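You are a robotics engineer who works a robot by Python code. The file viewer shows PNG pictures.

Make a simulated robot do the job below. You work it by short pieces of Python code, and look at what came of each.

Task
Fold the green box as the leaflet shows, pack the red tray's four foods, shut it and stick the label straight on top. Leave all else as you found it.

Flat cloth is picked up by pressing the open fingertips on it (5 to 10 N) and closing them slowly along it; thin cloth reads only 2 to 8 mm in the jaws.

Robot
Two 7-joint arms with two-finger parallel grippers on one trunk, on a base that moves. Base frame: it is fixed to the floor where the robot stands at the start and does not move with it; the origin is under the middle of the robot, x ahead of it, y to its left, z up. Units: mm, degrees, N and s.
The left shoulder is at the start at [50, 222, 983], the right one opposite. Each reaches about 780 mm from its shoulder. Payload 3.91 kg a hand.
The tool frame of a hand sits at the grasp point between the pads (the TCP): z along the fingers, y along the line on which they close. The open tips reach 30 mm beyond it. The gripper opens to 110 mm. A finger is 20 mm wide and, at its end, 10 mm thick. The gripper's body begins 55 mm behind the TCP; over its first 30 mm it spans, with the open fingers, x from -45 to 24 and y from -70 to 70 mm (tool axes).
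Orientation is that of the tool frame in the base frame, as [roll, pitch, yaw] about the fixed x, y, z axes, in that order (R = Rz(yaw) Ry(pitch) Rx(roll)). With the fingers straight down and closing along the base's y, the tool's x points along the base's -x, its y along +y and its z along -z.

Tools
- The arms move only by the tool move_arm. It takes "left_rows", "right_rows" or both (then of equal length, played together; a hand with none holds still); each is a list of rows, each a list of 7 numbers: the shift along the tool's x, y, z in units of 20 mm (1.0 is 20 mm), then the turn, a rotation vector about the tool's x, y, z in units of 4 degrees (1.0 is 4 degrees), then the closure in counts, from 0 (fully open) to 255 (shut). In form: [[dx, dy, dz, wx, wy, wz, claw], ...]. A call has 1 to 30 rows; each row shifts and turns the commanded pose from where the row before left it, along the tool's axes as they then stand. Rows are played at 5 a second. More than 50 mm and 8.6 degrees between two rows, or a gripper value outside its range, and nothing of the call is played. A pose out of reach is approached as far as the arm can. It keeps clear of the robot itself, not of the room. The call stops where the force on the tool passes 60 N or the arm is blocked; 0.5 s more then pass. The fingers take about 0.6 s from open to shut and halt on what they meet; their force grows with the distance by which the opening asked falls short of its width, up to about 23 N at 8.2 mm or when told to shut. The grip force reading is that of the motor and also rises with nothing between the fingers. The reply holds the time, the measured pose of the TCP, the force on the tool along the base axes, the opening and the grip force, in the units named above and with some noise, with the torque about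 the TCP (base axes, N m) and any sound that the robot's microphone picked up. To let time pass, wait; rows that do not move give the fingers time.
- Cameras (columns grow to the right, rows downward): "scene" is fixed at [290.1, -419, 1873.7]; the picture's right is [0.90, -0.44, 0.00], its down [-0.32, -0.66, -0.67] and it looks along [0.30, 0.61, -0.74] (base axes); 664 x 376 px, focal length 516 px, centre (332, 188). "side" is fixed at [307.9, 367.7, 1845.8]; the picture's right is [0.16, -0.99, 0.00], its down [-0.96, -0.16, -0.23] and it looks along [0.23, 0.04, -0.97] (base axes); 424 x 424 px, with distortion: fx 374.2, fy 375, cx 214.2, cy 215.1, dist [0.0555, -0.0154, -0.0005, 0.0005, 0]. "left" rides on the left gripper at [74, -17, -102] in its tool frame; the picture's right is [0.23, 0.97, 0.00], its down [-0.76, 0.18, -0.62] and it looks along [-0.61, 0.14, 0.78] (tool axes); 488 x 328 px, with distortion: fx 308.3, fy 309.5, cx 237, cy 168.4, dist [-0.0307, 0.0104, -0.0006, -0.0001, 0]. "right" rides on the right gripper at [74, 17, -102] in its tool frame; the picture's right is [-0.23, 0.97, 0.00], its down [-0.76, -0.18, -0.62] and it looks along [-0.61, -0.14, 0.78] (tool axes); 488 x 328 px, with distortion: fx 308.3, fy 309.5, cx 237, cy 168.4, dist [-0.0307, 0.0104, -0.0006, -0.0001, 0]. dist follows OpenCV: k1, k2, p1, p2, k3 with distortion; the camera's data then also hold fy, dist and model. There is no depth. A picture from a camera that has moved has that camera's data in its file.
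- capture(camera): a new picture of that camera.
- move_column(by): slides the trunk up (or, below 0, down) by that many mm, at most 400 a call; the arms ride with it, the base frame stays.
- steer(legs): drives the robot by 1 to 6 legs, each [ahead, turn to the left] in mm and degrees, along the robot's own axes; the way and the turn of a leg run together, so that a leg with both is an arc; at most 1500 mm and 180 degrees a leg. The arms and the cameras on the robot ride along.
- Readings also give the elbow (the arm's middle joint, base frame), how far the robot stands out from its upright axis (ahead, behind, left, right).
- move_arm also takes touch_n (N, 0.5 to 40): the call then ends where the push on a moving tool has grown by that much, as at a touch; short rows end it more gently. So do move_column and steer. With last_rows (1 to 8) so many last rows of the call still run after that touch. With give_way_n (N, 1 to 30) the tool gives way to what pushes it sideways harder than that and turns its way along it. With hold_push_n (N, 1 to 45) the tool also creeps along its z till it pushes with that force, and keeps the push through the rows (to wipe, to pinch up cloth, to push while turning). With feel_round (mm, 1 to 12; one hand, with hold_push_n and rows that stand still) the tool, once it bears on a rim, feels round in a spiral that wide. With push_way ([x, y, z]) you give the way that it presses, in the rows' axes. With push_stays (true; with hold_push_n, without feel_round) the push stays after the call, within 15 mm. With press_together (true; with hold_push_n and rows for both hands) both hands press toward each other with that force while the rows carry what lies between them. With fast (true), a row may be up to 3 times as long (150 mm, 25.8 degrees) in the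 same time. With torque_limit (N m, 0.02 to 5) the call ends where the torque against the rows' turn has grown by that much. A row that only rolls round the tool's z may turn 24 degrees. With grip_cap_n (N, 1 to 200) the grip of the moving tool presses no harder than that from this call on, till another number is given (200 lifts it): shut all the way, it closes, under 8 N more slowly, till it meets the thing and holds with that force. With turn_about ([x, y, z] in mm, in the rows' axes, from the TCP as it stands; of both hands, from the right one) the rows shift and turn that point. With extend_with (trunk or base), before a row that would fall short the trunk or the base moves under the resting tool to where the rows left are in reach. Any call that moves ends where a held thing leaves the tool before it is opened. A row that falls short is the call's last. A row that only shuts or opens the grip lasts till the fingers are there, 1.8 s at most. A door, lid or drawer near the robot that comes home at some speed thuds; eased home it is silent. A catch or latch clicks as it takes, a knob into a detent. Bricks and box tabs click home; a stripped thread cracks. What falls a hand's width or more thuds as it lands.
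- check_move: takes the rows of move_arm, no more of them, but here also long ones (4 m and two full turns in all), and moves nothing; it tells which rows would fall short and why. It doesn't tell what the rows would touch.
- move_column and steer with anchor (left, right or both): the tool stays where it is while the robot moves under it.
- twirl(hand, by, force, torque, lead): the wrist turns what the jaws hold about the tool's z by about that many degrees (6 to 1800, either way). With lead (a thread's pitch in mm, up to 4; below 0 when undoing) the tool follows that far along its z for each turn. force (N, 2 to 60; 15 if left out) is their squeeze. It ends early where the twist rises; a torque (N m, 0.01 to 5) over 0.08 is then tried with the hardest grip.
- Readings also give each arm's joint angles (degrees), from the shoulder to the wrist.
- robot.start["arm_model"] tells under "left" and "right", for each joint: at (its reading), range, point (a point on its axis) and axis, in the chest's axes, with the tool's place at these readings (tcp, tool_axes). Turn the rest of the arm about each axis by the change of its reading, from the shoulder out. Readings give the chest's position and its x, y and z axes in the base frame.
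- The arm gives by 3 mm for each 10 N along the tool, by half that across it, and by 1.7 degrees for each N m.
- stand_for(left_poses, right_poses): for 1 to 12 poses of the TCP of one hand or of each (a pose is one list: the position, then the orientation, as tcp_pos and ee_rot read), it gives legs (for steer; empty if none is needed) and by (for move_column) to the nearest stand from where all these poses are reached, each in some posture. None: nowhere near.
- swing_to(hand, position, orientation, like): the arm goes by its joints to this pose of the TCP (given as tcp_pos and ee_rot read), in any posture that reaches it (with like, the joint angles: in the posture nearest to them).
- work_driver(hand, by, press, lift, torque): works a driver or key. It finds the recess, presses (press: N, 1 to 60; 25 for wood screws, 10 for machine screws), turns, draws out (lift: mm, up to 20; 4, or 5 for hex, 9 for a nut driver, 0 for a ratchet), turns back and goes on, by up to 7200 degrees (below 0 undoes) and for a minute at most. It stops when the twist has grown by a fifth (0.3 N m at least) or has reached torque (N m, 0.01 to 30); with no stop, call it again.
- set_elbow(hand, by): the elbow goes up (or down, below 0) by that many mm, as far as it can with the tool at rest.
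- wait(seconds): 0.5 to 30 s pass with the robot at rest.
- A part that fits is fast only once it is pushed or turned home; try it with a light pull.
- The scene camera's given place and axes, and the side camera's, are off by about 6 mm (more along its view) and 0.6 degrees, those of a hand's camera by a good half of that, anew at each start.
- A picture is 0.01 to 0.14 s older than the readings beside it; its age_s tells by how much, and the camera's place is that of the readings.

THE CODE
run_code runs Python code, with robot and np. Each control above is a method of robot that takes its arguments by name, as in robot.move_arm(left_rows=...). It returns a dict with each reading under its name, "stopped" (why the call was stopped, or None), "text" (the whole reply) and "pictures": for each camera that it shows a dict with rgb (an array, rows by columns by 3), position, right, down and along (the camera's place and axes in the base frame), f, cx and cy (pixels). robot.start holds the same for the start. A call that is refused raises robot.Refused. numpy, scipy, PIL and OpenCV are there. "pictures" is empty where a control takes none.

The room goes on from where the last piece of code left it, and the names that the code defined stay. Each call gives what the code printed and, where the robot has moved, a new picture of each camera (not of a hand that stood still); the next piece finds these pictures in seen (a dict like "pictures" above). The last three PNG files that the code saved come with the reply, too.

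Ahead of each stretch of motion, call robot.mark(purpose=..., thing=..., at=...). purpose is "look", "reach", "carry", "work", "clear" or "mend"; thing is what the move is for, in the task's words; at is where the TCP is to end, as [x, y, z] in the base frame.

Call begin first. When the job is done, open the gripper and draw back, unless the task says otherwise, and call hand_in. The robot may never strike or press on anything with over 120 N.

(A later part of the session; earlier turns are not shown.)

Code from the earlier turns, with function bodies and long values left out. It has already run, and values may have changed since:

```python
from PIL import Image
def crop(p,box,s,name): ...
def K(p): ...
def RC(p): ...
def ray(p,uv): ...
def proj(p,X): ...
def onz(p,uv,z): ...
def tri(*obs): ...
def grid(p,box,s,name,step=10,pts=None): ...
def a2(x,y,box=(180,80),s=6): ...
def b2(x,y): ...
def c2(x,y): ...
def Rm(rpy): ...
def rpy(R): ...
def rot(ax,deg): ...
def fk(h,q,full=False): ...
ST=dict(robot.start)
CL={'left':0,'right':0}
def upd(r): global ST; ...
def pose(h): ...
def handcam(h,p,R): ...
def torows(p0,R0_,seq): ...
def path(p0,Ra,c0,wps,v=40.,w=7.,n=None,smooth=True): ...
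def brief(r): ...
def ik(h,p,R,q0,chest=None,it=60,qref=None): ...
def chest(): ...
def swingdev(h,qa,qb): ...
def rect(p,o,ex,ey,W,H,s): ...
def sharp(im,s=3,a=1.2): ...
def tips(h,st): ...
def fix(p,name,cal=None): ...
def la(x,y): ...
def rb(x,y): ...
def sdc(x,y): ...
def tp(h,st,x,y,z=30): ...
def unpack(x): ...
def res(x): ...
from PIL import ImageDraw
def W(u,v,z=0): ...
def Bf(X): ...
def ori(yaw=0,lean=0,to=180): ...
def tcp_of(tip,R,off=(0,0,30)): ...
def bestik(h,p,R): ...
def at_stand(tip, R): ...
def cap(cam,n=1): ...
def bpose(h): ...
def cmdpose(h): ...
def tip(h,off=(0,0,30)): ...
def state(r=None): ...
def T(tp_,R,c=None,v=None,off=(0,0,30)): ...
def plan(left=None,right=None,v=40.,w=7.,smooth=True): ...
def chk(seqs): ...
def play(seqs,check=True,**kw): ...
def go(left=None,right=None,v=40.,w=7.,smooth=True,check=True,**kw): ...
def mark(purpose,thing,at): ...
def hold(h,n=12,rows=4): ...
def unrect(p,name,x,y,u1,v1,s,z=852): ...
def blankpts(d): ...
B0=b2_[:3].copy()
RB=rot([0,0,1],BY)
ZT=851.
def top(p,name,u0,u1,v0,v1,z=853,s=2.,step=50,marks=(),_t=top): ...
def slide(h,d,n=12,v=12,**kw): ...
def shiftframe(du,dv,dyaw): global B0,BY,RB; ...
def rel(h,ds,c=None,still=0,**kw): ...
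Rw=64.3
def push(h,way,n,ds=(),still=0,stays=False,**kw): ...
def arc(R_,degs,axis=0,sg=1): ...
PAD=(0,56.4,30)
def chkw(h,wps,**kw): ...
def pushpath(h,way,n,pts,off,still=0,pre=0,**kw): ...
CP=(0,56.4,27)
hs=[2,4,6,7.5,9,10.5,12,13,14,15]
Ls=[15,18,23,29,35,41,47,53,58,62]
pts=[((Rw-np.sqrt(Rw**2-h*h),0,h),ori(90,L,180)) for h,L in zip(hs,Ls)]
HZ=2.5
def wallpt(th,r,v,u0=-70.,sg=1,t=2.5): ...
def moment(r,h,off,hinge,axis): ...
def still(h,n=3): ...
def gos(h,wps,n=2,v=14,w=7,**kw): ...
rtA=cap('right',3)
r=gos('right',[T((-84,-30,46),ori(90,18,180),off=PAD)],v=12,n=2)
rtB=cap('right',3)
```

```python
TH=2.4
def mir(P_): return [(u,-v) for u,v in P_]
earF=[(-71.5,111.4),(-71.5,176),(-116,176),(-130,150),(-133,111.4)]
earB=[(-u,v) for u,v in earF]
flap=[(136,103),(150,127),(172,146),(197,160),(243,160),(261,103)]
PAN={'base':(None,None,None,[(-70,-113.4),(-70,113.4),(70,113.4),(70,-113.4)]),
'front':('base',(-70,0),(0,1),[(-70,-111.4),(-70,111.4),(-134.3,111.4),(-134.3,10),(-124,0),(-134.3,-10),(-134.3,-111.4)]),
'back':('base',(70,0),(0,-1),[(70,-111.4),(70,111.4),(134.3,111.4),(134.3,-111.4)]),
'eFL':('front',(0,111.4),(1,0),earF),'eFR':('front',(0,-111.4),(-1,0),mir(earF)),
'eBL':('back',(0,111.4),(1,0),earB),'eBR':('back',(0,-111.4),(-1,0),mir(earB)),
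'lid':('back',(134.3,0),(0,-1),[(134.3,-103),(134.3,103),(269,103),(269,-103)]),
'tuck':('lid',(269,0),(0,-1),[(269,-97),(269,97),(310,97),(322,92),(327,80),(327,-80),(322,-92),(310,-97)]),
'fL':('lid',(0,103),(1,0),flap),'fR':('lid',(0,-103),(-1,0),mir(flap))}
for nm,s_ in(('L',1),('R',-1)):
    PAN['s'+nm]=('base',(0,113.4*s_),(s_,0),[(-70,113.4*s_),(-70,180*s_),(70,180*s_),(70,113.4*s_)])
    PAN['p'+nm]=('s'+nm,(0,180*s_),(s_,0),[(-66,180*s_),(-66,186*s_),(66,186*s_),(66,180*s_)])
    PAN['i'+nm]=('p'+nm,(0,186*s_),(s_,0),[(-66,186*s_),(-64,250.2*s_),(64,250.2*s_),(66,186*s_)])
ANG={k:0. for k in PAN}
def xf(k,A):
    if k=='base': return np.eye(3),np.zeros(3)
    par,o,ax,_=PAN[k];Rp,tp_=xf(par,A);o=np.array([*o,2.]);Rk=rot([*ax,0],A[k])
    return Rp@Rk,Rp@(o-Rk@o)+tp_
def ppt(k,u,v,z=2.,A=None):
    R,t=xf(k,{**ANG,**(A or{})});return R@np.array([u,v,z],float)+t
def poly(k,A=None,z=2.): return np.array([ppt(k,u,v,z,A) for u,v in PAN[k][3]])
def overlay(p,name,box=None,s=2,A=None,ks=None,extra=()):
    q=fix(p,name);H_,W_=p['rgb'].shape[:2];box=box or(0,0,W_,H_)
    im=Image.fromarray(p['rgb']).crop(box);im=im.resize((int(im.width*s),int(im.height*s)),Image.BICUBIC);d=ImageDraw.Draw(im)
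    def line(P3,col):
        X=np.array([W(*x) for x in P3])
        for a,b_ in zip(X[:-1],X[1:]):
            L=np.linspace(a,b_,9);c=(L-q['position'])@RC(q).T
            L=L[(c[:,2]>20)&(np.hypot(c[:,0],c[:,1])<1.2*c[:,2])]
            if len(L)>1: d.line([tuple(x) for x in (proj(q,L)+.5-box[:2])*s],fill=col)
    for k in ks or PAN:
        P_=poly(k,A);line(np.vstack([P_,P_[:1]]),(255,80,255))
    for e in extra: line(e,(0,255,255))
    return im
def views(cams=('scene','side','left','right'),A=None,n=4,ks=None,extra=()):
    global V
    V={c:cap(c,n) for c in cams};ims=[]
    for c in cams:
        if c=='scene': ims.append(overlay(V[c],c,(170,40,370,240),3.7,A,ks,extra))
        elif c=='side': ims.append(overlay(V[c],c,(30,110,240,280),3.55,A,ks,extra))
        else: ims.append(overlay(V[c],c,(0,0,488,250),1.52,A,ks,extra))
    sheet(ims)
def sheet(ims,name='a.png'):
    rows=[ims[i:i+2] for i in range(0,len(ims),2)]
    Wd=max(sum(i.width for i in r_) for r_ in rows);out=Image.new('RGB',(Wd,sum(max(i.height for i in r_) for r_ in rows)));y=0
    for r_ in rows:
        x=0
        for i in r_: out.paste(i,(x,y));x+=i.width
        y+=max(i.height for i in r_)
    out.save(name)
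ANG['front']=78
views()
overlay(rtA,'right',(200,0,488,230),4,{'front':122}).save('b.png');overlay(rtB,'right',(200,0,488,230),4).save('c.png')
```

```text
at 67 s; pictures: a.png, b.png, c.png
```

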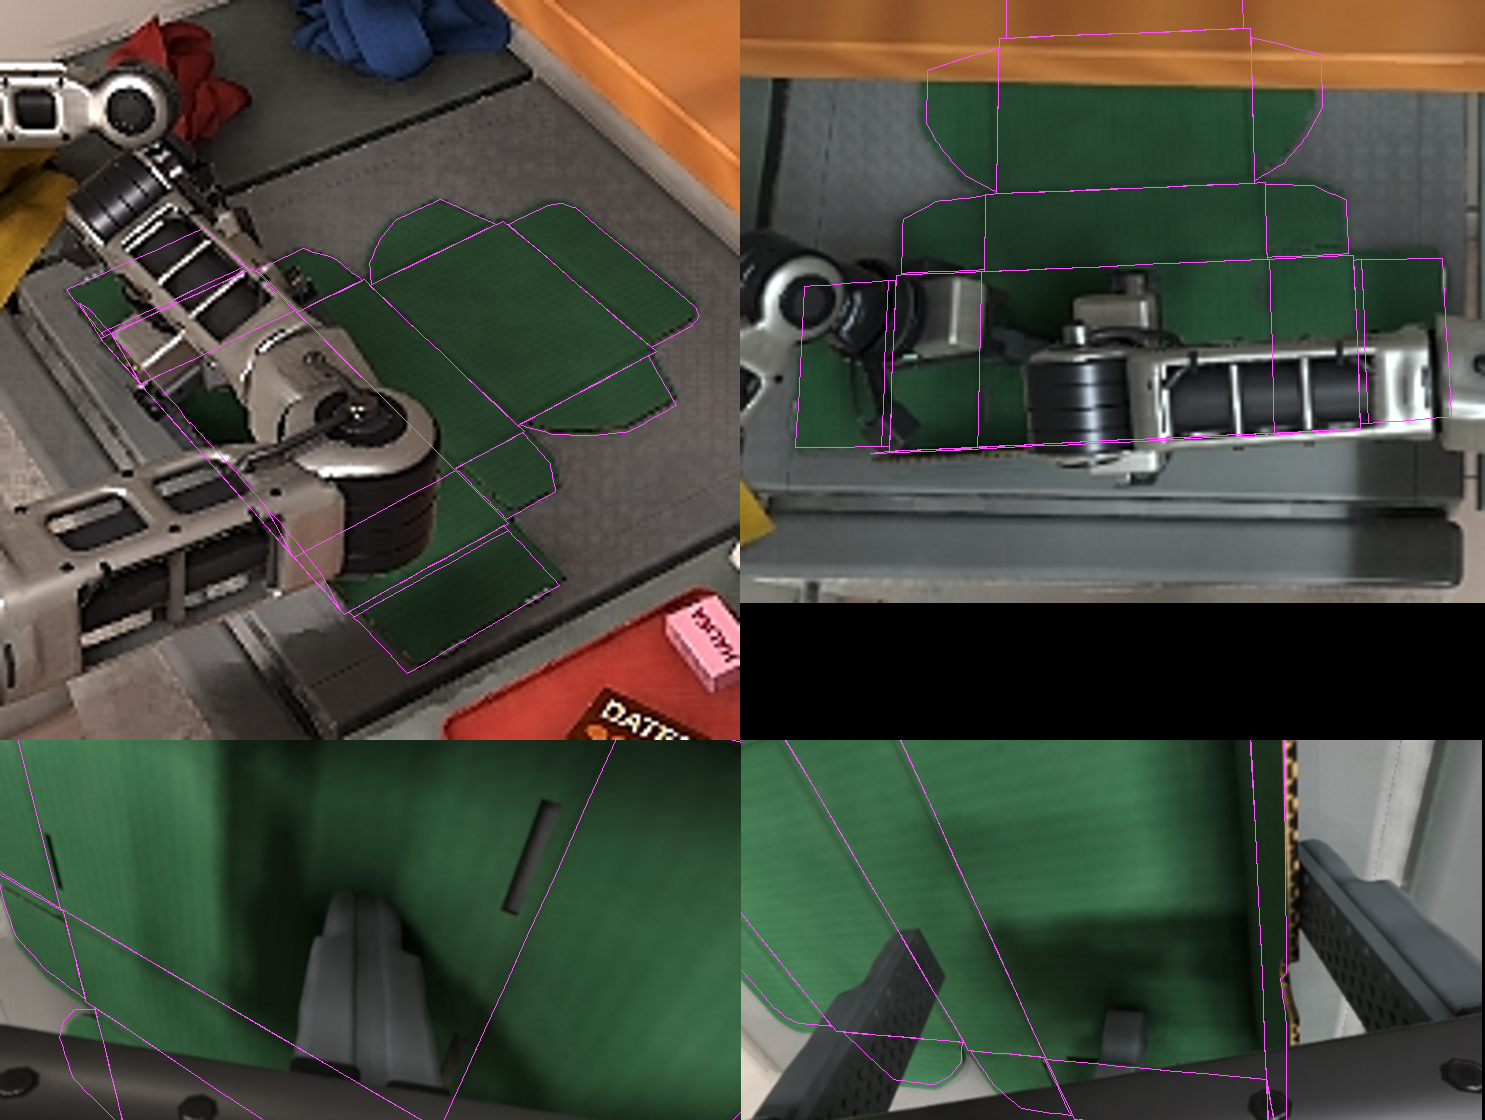

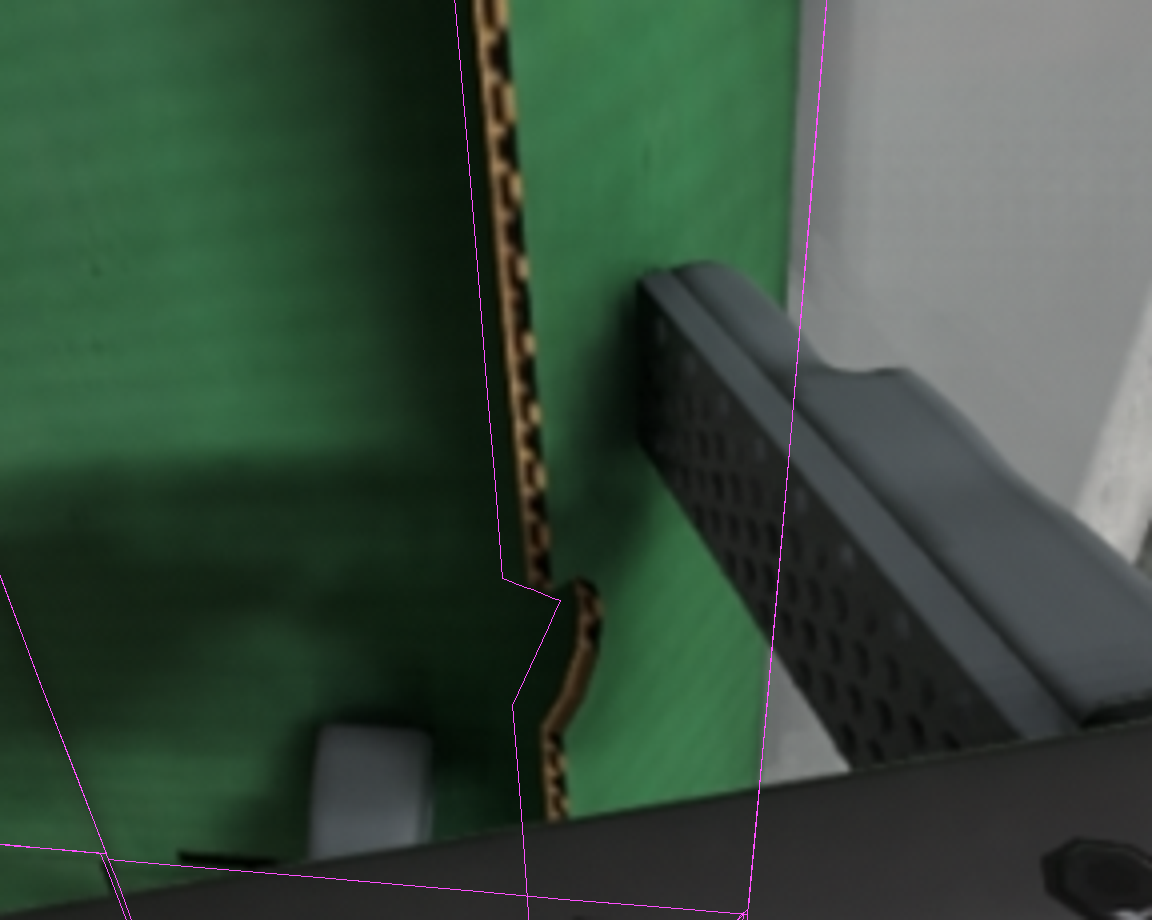

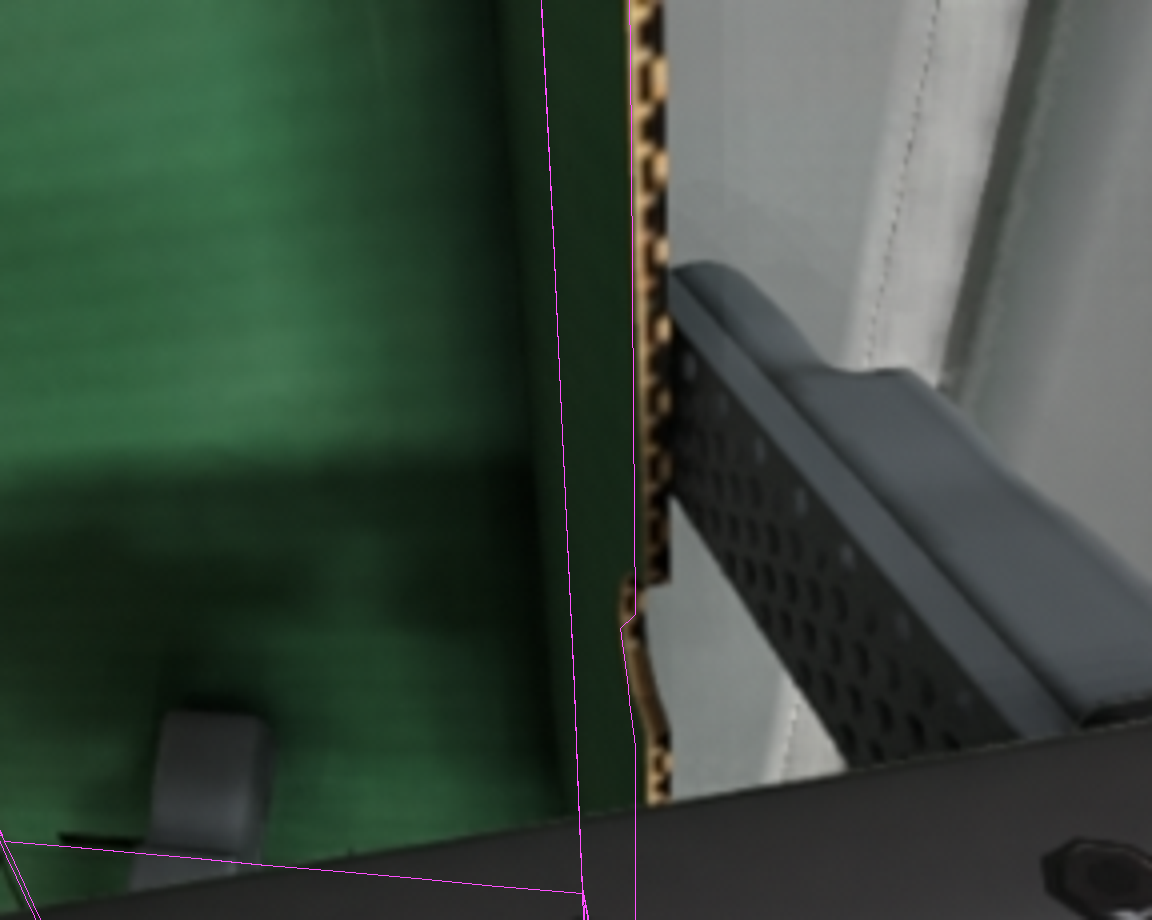

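```python
from scipy.ndimage import map_coordinates,gaussian_filter
from scipy.optimize import minimize
def green(p):
    a=p['rgb'].astype(float);g=(a[...,1]-np.maximum(a[...,0],a[...,2]))/(a[...,1]+12)
    return np.clip((g-.08)/.12,0,1)
def fproj(q,X):
    c=(X-q['position'])@RC(q).T;k,d=K(q);z=np.maximum(c[:,2],1);x=c[:,0]/z;y=c[:,1]/z;r2=x*x+y*y;f=1+d[0]*r2+d[1]*r2*r2
    uv=np.c_[k[0,0]*(x*f+2*d[2]*x*y+d[3]*(r2+2*x*x))+k[0,2],k[1,1]*(y*f+d[2]*(r2+2*y*y)+2*d[3]*x*y)+k[1,2]]
    uv[(c[:,2]<20)|(r2>1.6)]=-99;return uv
FREEE={'eBL':[1,2,3],'eBR':[1,2,3],'eFL':[1,2,3],'eFR':[1,2,3],'fL':[0,1,2,3,4],'fR':[0,1,2,3,4],'tuck':[1,2,3,4,5,6,7],'iL':[0,1,2],'iR':[0,1,2],'sL':[0,2],'sR':[0,2],'front':[2,5],'back':[],'lid':[]}
def samples(ks):
    out=[]
    for k in ks:
        P_=np.array(PAN[k][3],float);cen=P_.mean(0)
        for i in FREEE[k]:
            a,b_=P_[i],P_[(i+1)%len(P_)];L=np.linalg.norm(b_-a);n=np.array([b_[1]-a[1],a[0]-b_[0]])/L
            if n@((a+b_)/2-cen)<0:n=-n
            m=max(1,int(L/4))
            for s in (np.arange(m)+.5)/m: out.append((k,*(a+s*(b_-a)),*n))
    return out
def fit(ks,params=('u','v','yaw'),cams=None,apply=False,slots=True):
    sm=samples(ks);byk={k:np.array([s[1:] for s in sm if s[0]==k]) for k in ks}
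    G={c:green(V[c]) for c in (cams or V)};Q={c:fix(V[c],c) for c in G}
    x=np.zeros(len(params))
    for dl in(7,4,2.5):
        def cost(x):
            d=dict(zip(params,x));A={k:ANG[k]+d.get(k,0) for k in ANG};Rz=rot([0,0,1],d.get('yaw',0)/3);t=np.array([d.get('u',0),d.get('v',0),0]);tot=0
            I=[];O=[]
            for k,s in byk.items():
                R,tt=xf(k,A)
                for lst,sg in((I,-1),(O,1)): lst.append((np.c_[s[:,:2]+sg*dl*s[:,2:],np.full(len(s),2.)]@R.T+tt)@Rz.T+t)
            I=np.vstack(I);O=np.vstack(O);o=np.r_[B0[:2],ZT]
            for c in G:
                vals=[]
                for f in(.85,.5,.15,-.15,-.5,-.85):
                    uv=fproj(Q[c],((I+O)/2+f*(I-O)/2)@RB.T+o);vals.append(map_coordinates(G[c],uv.T[::-1],order=1,cval=np.nan))
                vals=np.array(vals);e=np.nan_to_num(vals[:3].mean(0)-vals[3:].mean(0));tot+=np.clip(e,0,1).sum()
            return -tot
        x=minimize(cost,x,method='Nelder-Mead',options=dict(initial_simplex=np.vstack([x,x+np.eye(len(x))*dl*.7]),xatol=.1,fatol=.05)).x
    d=dict(zip(params,x))
    if 'yaw' in d:d['yaw']/=3
    print('fit',{k:round(v,1) for k,v in d.items()},round(-cost(x)))
    if apply:
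        shiftframe(d.get('u',0),d.get('v',0),d.get('yaw',0))
        for k in ANG: ANG[k]+=d.get(k,0)
    return d
FL=['eBL','eBR','fL','fR','tuck','iL','iR']
for cams in(['scene'],['side'],['left','right'],None): fit(FL,cams=cams)
```

```text
fit {'u': np.float64(2.8), 'v': np.float64(0.9), 'yaw': np.float64(1.2)} 120
fit {'u': np.float64(2.1), 'v': np.float64(0.8), 'yaw': np.float64(1.2)} 79
fit {'u': np.float64(5.9), 'v': np.float64(3.1), 'yaw': np.float64(1.4)} 32
fit {'u': np.float64(2.4), 'v': np.float64(0.8), 'yaw': np.float64(1.3)} 217
at 67 s; pictures: none, as the robot has not moved
```

```python
shiftframe(2.5,.8,1.2);HZ=2.5
mark('work','green box front wall',tcp_of(wallpt(139,47,-30,t=3),ori(90,14,180),PAD))
r=gos('right',[T(wallpt(t,47,-30,t=3),ori(90,L,180),off=PAD) for t,L in[(95,17),(118,15),(140,12)]],v=14,n=3);state(r)
print(tip('right',PAD),moment(r,'right',PAD,np.array([-70,0,HZ]),np.array([0,1,0])))
views(A={'front':138})
```

```text
t=68.7 right joints allow a turn about the tool's z of: [220.0, -160.0]
 left tip=[-3.  64.8  4.5] z=[-0.02, -0.51, -0.86] y=[0.08, 0.86, -0.51] F=[ 2.8  1.3 25.2] w=0.0 g=16.4 q=[60, 38, -70, 80, 94, -71, 24]
 right tip=[ 17.8 -29.2  47.2] z=[0.19, 0.01, -0.98] y=[-0.98, -0.0, -0.19] F=[-3.  -0.1  2.4] w=110.1 g=0.0 q=[78, 8, -87, 77, 68, -85, -16]
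[-37.6 -29.2  36.4] 0.1796625190473835
at 69 s; pictures: scene, right, side, a.png
```

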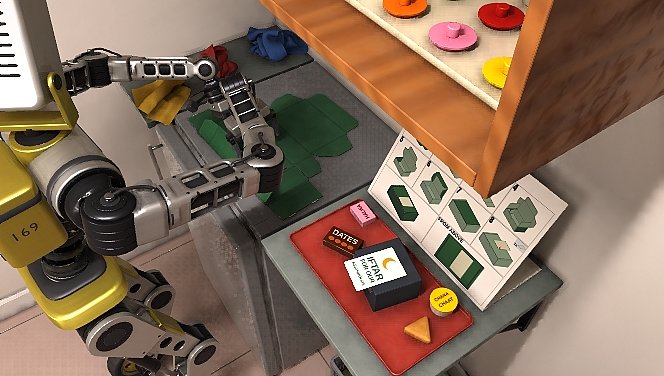

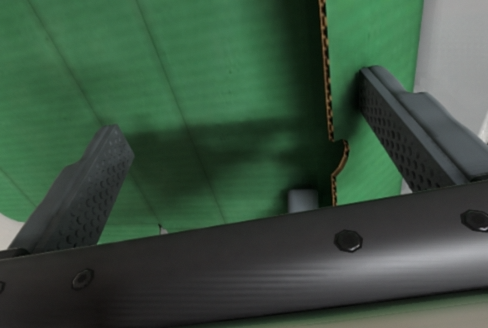

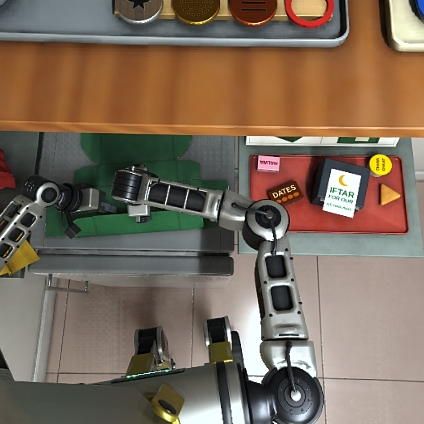

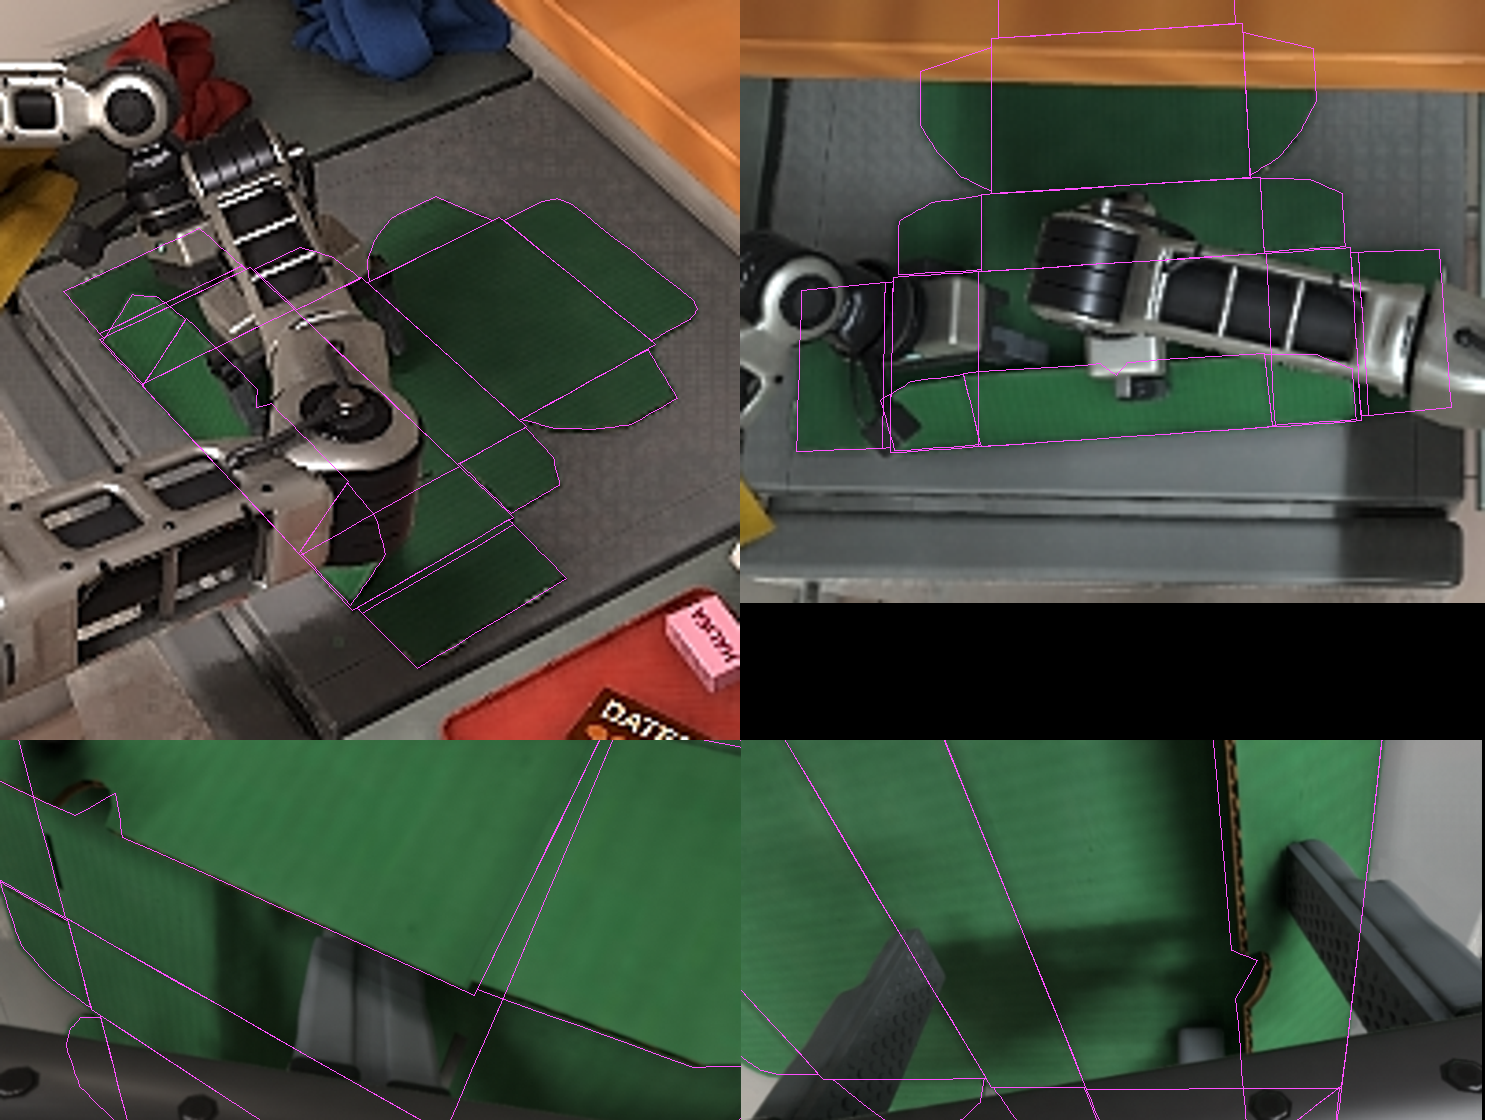

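```python
def claw(w): return float(np.clip(255*(1-w/110),0,255))
def Rflap(out,lat=24): return rot([1,0,0],out)@ori(0,lat,180)
print(Rflap(6)[:,2],Rflap(60)[:,2])
WF=56
CF=(10,-(WF/2+1.4),30)   # lowest corner of the right pad
mark('reach','green box back wall',tcp_of((210,-166,12),Rflap(6),CF))
s=plan(right=[T((-55,-30,53),ori(90,12,180),off=PAD,v=16),T((-68,-34,72),ori(90,10,180),off=PAD,v=16),T((20,-100,105),ori(62,12,190),0),T((190,-167,55),Rflap(6,22),claw(WF),off=CF),T((210,-167,12),Rflap(6),claw(WF),off=CF,v=20)],w=8)
print(len(s['right']));r=play(s);state(r);print(tip('right',CF))
ANG['front']=90
views()
```

```text
[ 0.4  0.1 -0.9] [ 0.4  0.8 -0.5]
17
t=72.6 right joints allow a turn about the tool's z of: [140.0, -200.0]
 left tip=[-3.1 64.8  4.5] z=[-0.02, -0.51, -0.86] y=[0.08, 0.86, -0.51] F=[ 2.5  1.9 25.5] w=0.0 g=16.3 q=[60, 38, -70, 80, 94, -71, 24]
 right tip=[ 220.9 -137.6   22.3] z=[0.41, 0.09, -0.91] y=[0.0, 1.0, 0.1] F=[ 0.   0.1 -0.1] w=55.6 g=0.1 q=[74, 3, -72, 29, 59, -60, 32]
[ 211.7 -166.5   15.3]
at 73 s; pictures: scene, right, side, a.png
```

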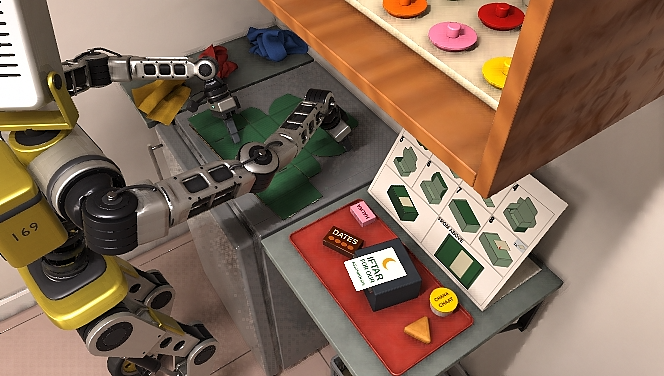

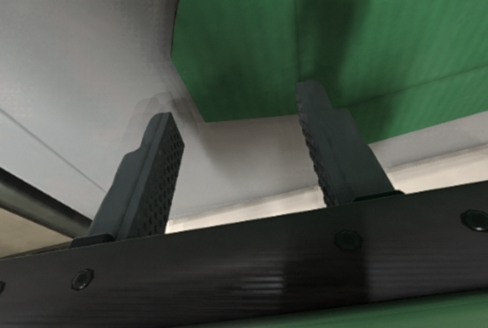

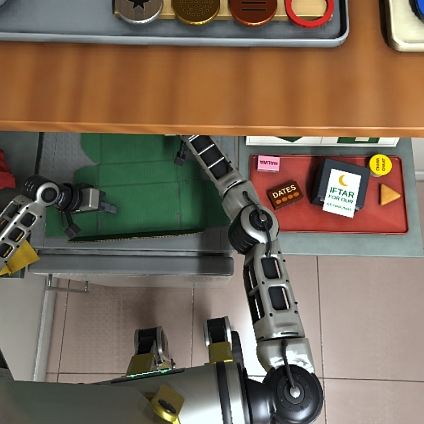

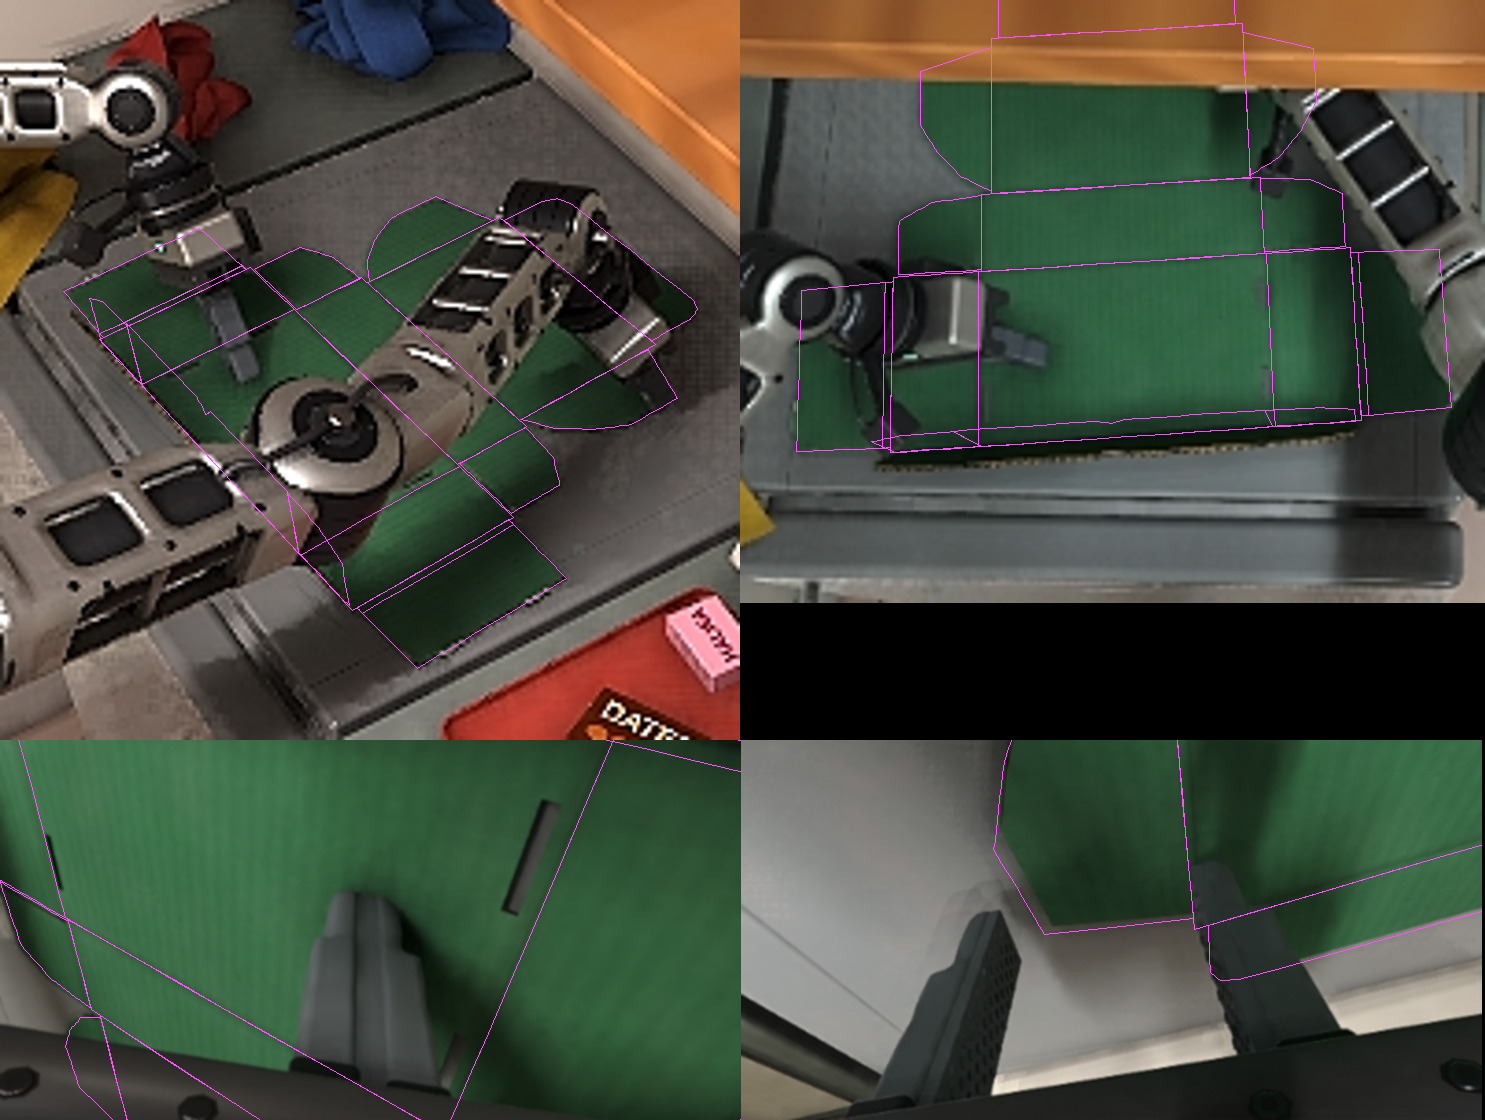

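```python
V={c:cap(c,6) for c in('scene','side','right','left')}
fit(FL)
sheet([overlay(V['side'],'side',(60,215,215,255),9,{'front':a},['front','eFL','eFR']) for a in (60,)],'a.png')
ims=[overlay(V['side'],'side',(60,215,215,255),9,{'front':a},['front','eFL','eFR']) for a in (60,68,76)]
Image.fromarray(np.vstack([np.array(i) for i in ims])).save('a.png')
```

```text
fit {'u': np.float64(0.0), 'v': np.float64(0.3), 'yaw': np.float64(0.1)} 173
at 73 s; pictures: a.png
```

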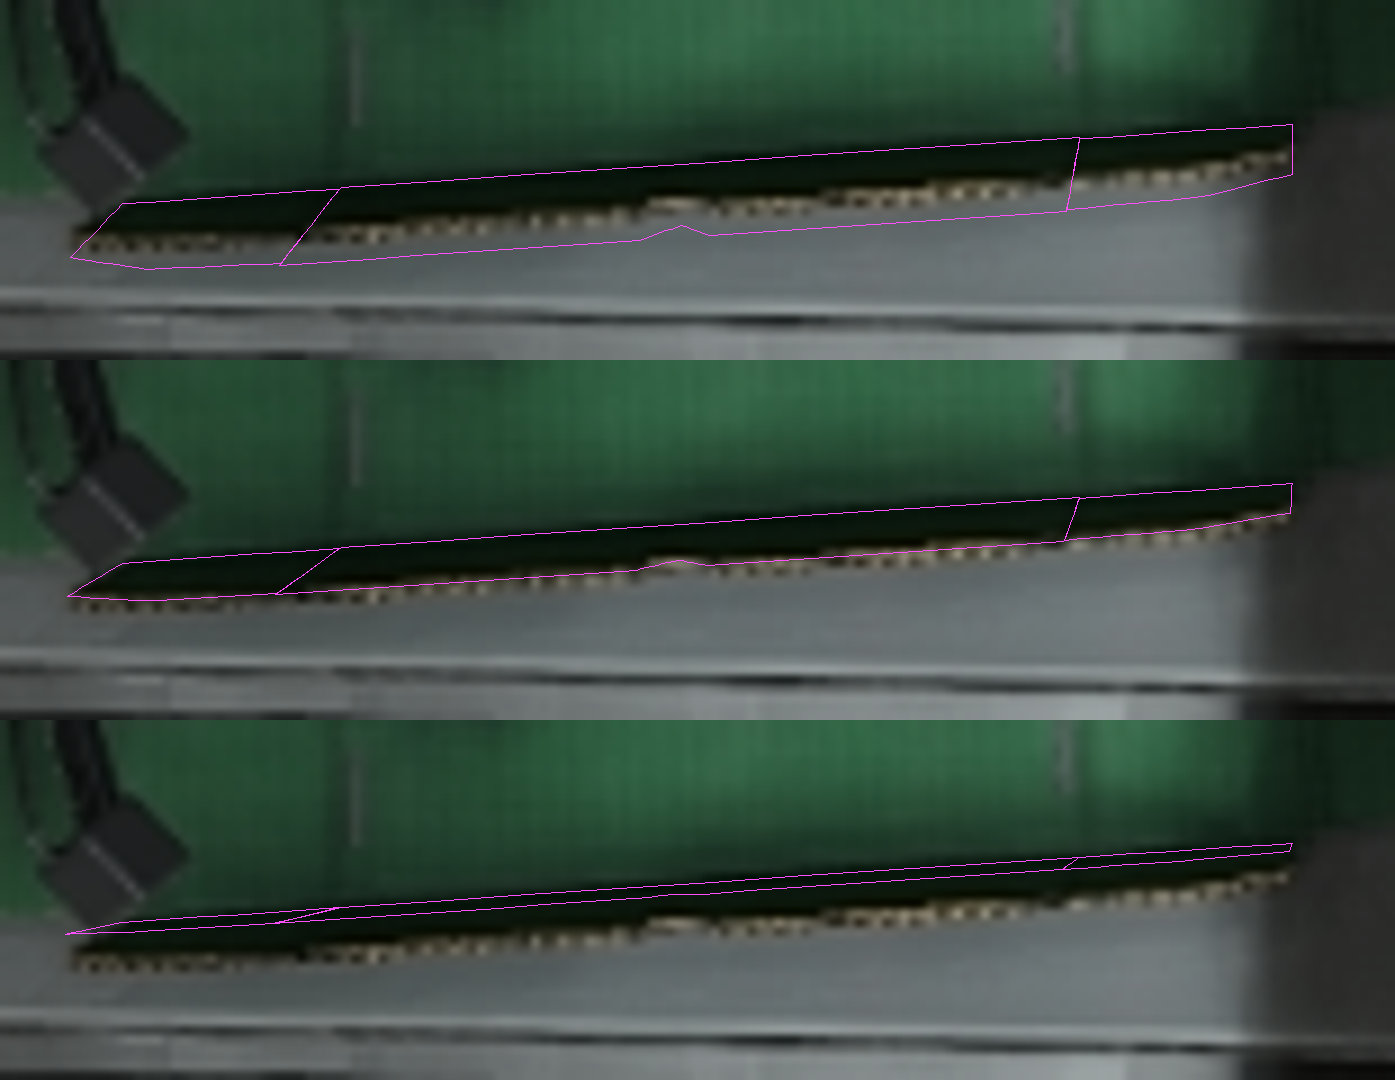

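```python
ANG['front']=68
top(V['right'],'right',170,290,-190,-90,s=6,step=10,marks=[(197,-160),(243,-160),(261,-103)]).save('a.png')
mark('reach','green box back wall',tcp_of((210,-162,0),Rflap(6),CF))
r=rel('right',[(-1,2,-4),(0,2,-4)]+[(0,0,-1.5)]*9,touch_n=2.5);state(r);print(tip('right',CF))
```

```text
t=74.9 right joints allow a turn about the tool's z of: [140.0, -200.0] | stopped in row 9 (right hand): the force on the tool changed by as much as was asked; the commanded pose now lies on the row's line, as far along as the tool got
 left tip=[-3.2 64.9  4.5] z=[-0.02, -0.51, -0.86] y=[0.08, 0.86, -0.51] F=[ 3.1  1.6 26.3] w=0.0 g=16.1 q=[60, 38, -70, 80, 94, -71, 24]
 right tip=[ 217.8 -134.2    6. ] z=[0.42, 0.09, -0.91] y=[0.0, 1.0, 0.1] F=[ 0.   0.2 -0.3] w=55.6 g=0.1 q=[72, 2, -71, 26, 58, -58, 32]
[ 208.7 -163.    -1. ]
at 75 s; pictures: scene, right, side, a.png
```

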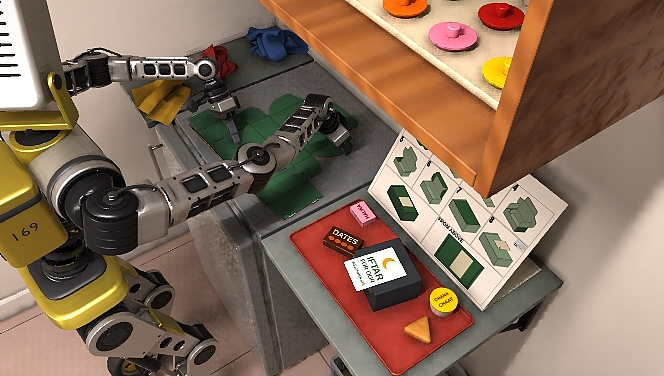

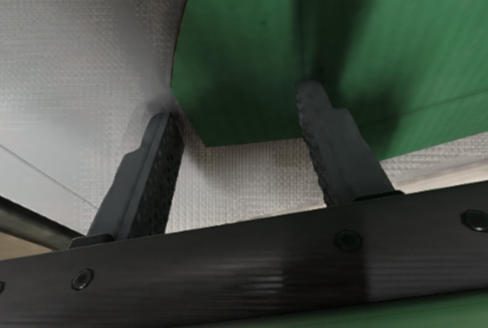

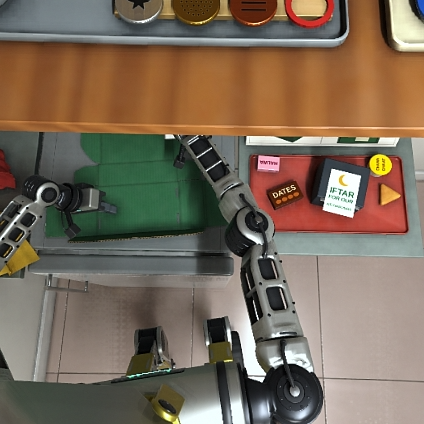

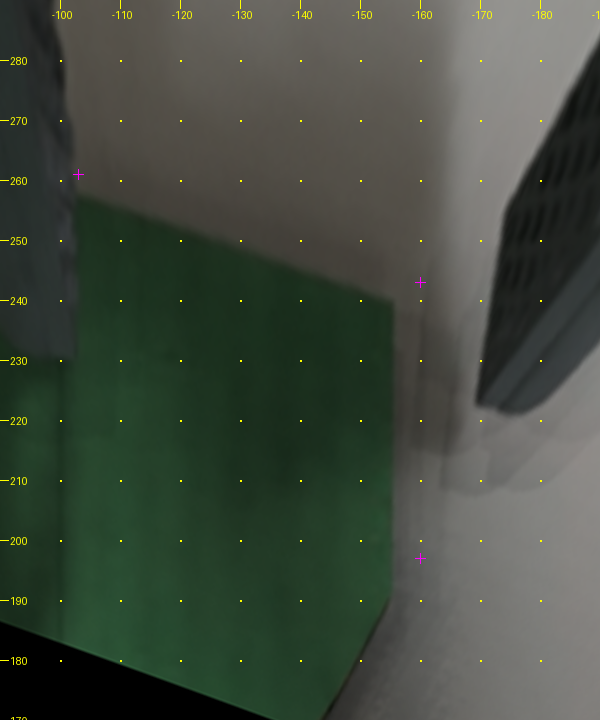

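```python
mark('work','green box back wall',bpose('right')[0]+[0,6,0])
r=push('right',(0,1,0),3.5,[(0,2,-.3),(0,1.5,0)],still=4);state(r);print(tip('right',CF))
```

```text
t=76.3 right joints allow a turn about the tool's z of: [140.0, -200.0]
 left tip=[-3.2 64.8  4.5] z=[-0.02, -0.51, -0.86] y=[0.08, 0.86, -0.51] F=[ 3.4  1.2 25. ] w=0.0 g=16.8 q=[60, 38, -70, 80, 94, -71, 24]
 right tip=[ 216.9 -129.3    6.5] z=[0.42, 0.08, -0.91] y=[0.0, 1.0, 0.09] F=[-0.8 -3.4  0.2] w=56.6 g=1.3 q=[73, 0, -71, 24, 58, -58, 31]
[ 207.7 -158.1   -0.4]
at 76 s; pictures: scene, right, side
```

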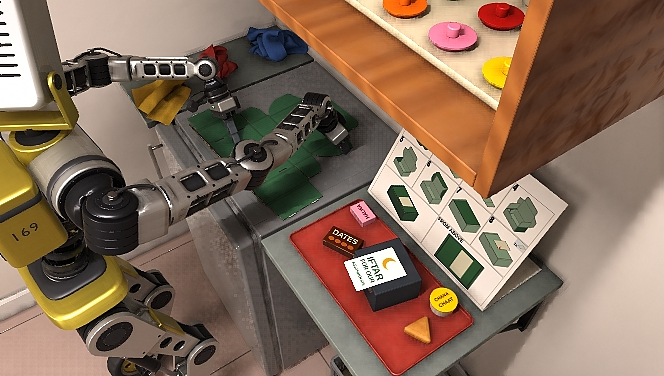

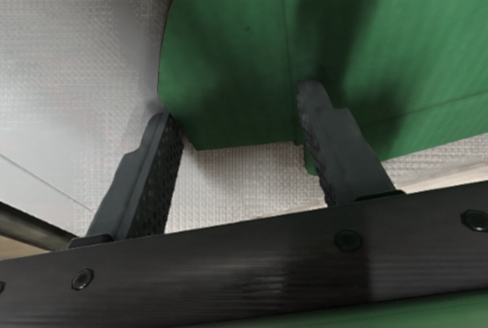

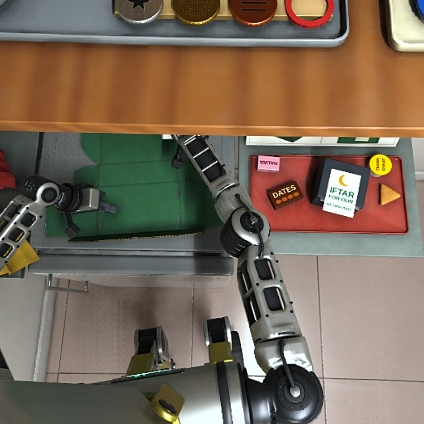

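```python
CF2=(9,-(56.6/2+1.4),28.5)
hs=[2,4,6,8,10,12,14,16,18,20];Ls=[7,11,17,24,31,38,45,51,56,60]
pts=[((-.003*h*h,.002*h*h,h),Rflap(L)) for h,L in zip(hs,Ls)]
mark('work','green box back wall',tcp_of((206,-150,22),Rflap(60),CF2))
r=pushpath('right',(0,1,0),3.5,pts,CF2,pre=0,still=1);state(r);print(tip('right',CF2))
```

```text
t=78.8 right joints allow a turn about the tool's z of: [170.0, -170.0]
 left tip=[-3.2 65.   4.5] z=[-0.02, -0.51, -0.86] y=[0.08, 0.86, -0.51] F=[ 2.   1.  24.6] w=0.0 g=16.6 q=[60, 38, -70, 80, 94, -71, 24]
 right tip=[ 216.7 -134.    54.7] z=[0.41, 0.8, -0.45] y=[-0.0, 0.49, 0.87] F=[0.  0.2 0.2] w=55.6 g=0.1 q=[59, 14, -35, 31, 97, -55, -1]
[ 208.  -146.8   27.7]
at 79 s; pictures: scene, right, side
```

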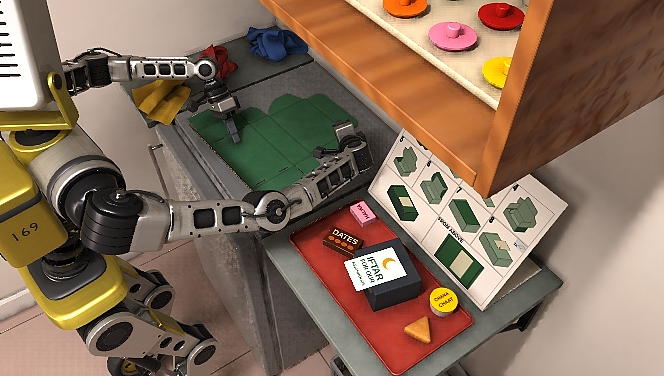

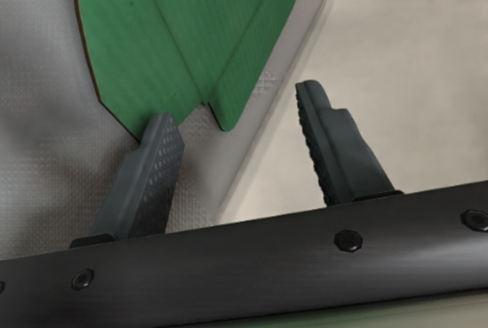

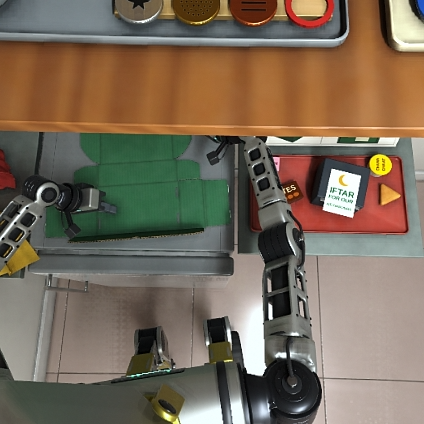

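```python
V={c:cap(c,4) for c in('scene','side')};fit(FL)
mark('mend','green box back wall',tcp_of((208,-163,0),Rflap(6,28),CF))
r=hold('left',36,2)
r=go(right=[T((208,-163,20),Rflap(25,27),off=CF),T((208,-164,7),Rflap(6,28),off=CF)],v=12,w=8);state(r);print(tip('right',CF))
p=tip('right',CF)
r=rel('right',[(208-p[0],-163-p[1],3-p[2])]+[(0,0,-1.2)]*7,touch_n=2.5);state(r);print(tip('right',CF))
```

```text
fit {'u': np.float64(0.4), 'v': np.float64(-0.0), 'yaw': np.float64(0.4)} 170
t=81.8 right joints allow a turn about the tool's z of: [140.0, -210.0]
 left tip=[-3.1 64.9  4.4] z=[-0.02, -0.51, -0.86] y=[0.07, 0.85, -0.51] F=[-0.4  3.9 36.1] w=0.0 g=16.4 q=[60, 38, -70, 79, 94, -71, 24]
 right tip=[ 217.3 -134.9   14.9] z=[0.47, 0.09, -0.88] y=[-0.0, 0.99, 0.11] F=[-0.6  0.9  0.2] w=55.6 g=0.2 q=[70, 6, -68, 38, 50, -59, 38]
[ 208.5 -163.6    7.1]
t=83.3 right joints allow a turn about the tool's z of: [140.0, -210.0] | stopped in row 5 (right hand): the force on the tool changed by as much as was asked; the commanded pose now lies on the row's line, as far along as the tool got
 left tip=[-3.1 64.9  4.4] z=[-0.02, -0.51, -0.86] y=[0.07, 0.85, -0.51] F=[-0.4  3.  36.7] w=0.0 g=16.7 q=[60, 38, -70, 79, 94, -71, 24]
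 right tip=[ 217.6 -134.2    7.9] z=[0.47, 0.09, -0.88] y=[-0.0, 0.99, 0.11] F=[-1.4 -0.1  0.4] w=55.6 g=0.0 q=[69, 6, -68, 36, 50, -58, 38]
[ 208.8 -163.     0.2]
at 83 s; pictures: scene, right, side
```

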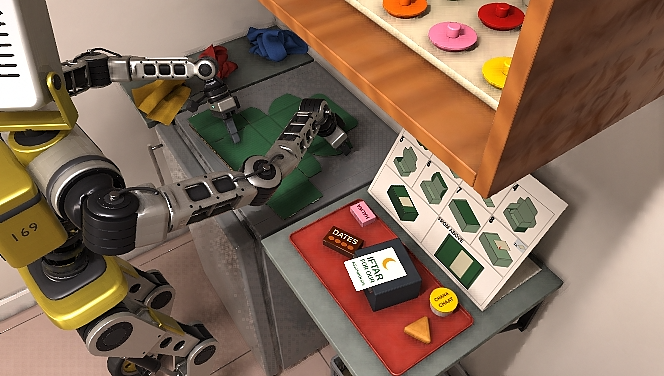

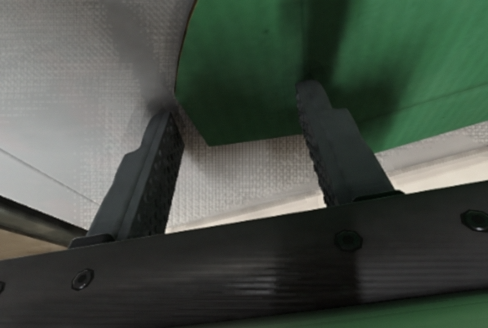

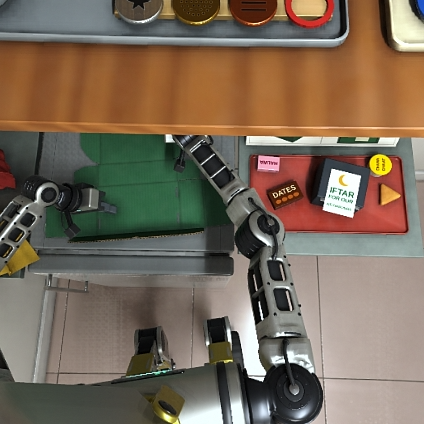

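```python
mark('work','green box back wall',bpose('right')[0]+[0,6,0])
p,R=bpose('right')
rows=[[*map(float,R.T@np.array(d)/20),0,0,0,c] for d,c in[((0,3,-1.0),CL['right']),((0,3,0),CL['right']),((0,0,0),255),((0,0,0),255),((0,0,0),255)]]
r=upd(robot.move_arm(right_rows=rows,grip_cap_n=3));CL['right']=255;state(r)
def CFw(h='right',s=-1,x=10,z=30): return (x,s*(ST[h+'_gripper_width']/2+1.4),z)
print(tip('right',CFw()))
```

```text
t=89.4 right joints allow a turn about the tool's z of: [140.0, -210.0]
 left tip=[-3.1 65.   4.3] z=[-0.02, -0.51, -0.86] y=[0.07, 0.86, -0.51] F=[ 1.5  2.2 35.7] w=0.0 g=16.2 q=[60, 38, -70, 79, 94, -71, 24]
 right tip=[ 215.6 -129.9    6.3] z=[0.47, 0.09, -0.88] y=[-0.0, 1.0, 0.1] F=[-1.1 -5.1  2.3] w=50.7 g=2.0 q=[69, 4, -68, 35, 50, -58, 38]
[ 206.8 -156.    -1.1]
at 90 s; pictures: scene, right, side
```

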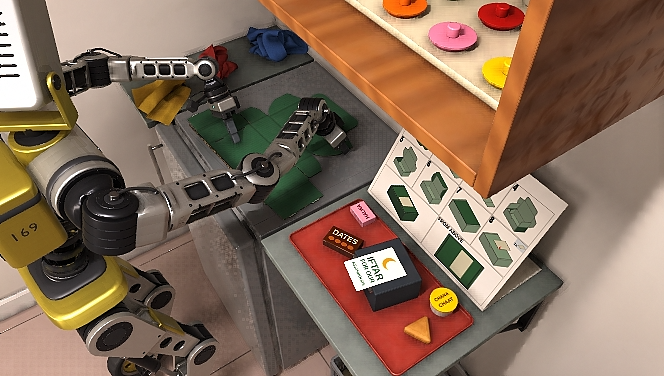

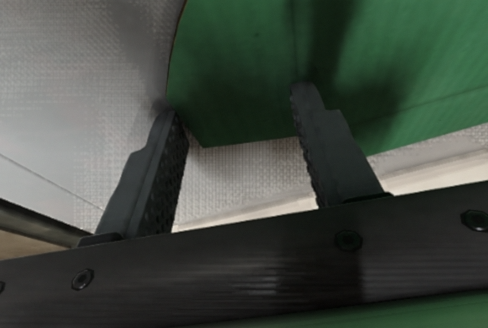

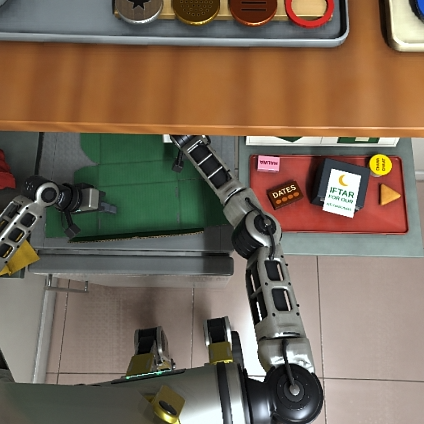

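```python
CF2=CFw(x=9,z=28.5)
hs=[1.5,3,4.5,6,7.5,9,10,11,12,13,14,15,16,17,18,19];Ls=[6,7,10,14,18,22,26,30,34,38,43,48,53,58,62,65]
pts=[((-.003*h*h,.002*h*h+.25*i,h),Rflap(L,28)) for i,(h,L) in enumerate(zip(hs,Ls))]
mark('work','green box back wall',tcp_of((206,-151,19),Rflap(65,28),CF2))
r=pushpath('right',None,0,pts,CF2);state(r);print(tip('right',CFw()))
```

```text
t=94.0 right joints allow a turn about the tool's z of: [180.0, -170.0]
 left tip=[-3.  64.9  4.4] z=[-0.02, -0.52, -0.86] y=[0.08, 0.85, -0.52] F=[ 0.7  3.1 36.1] w=0.0 g=16.3 q=[60, 38, -70, 79, 94, -71, 24]
 right tip=[ 215.2 -141.8   45.2] z=[0.47, 0.8, -0.36] y=[0.0, 0.41, 0.91] F=[-1.  -0.1  1. ] w=11.7 g=0.1 q=[53, 14, -28, 34, 98, -52, -4]
[ 206.4 -140.5   36.6]
at 94 s; pictures: scene, right, side
```

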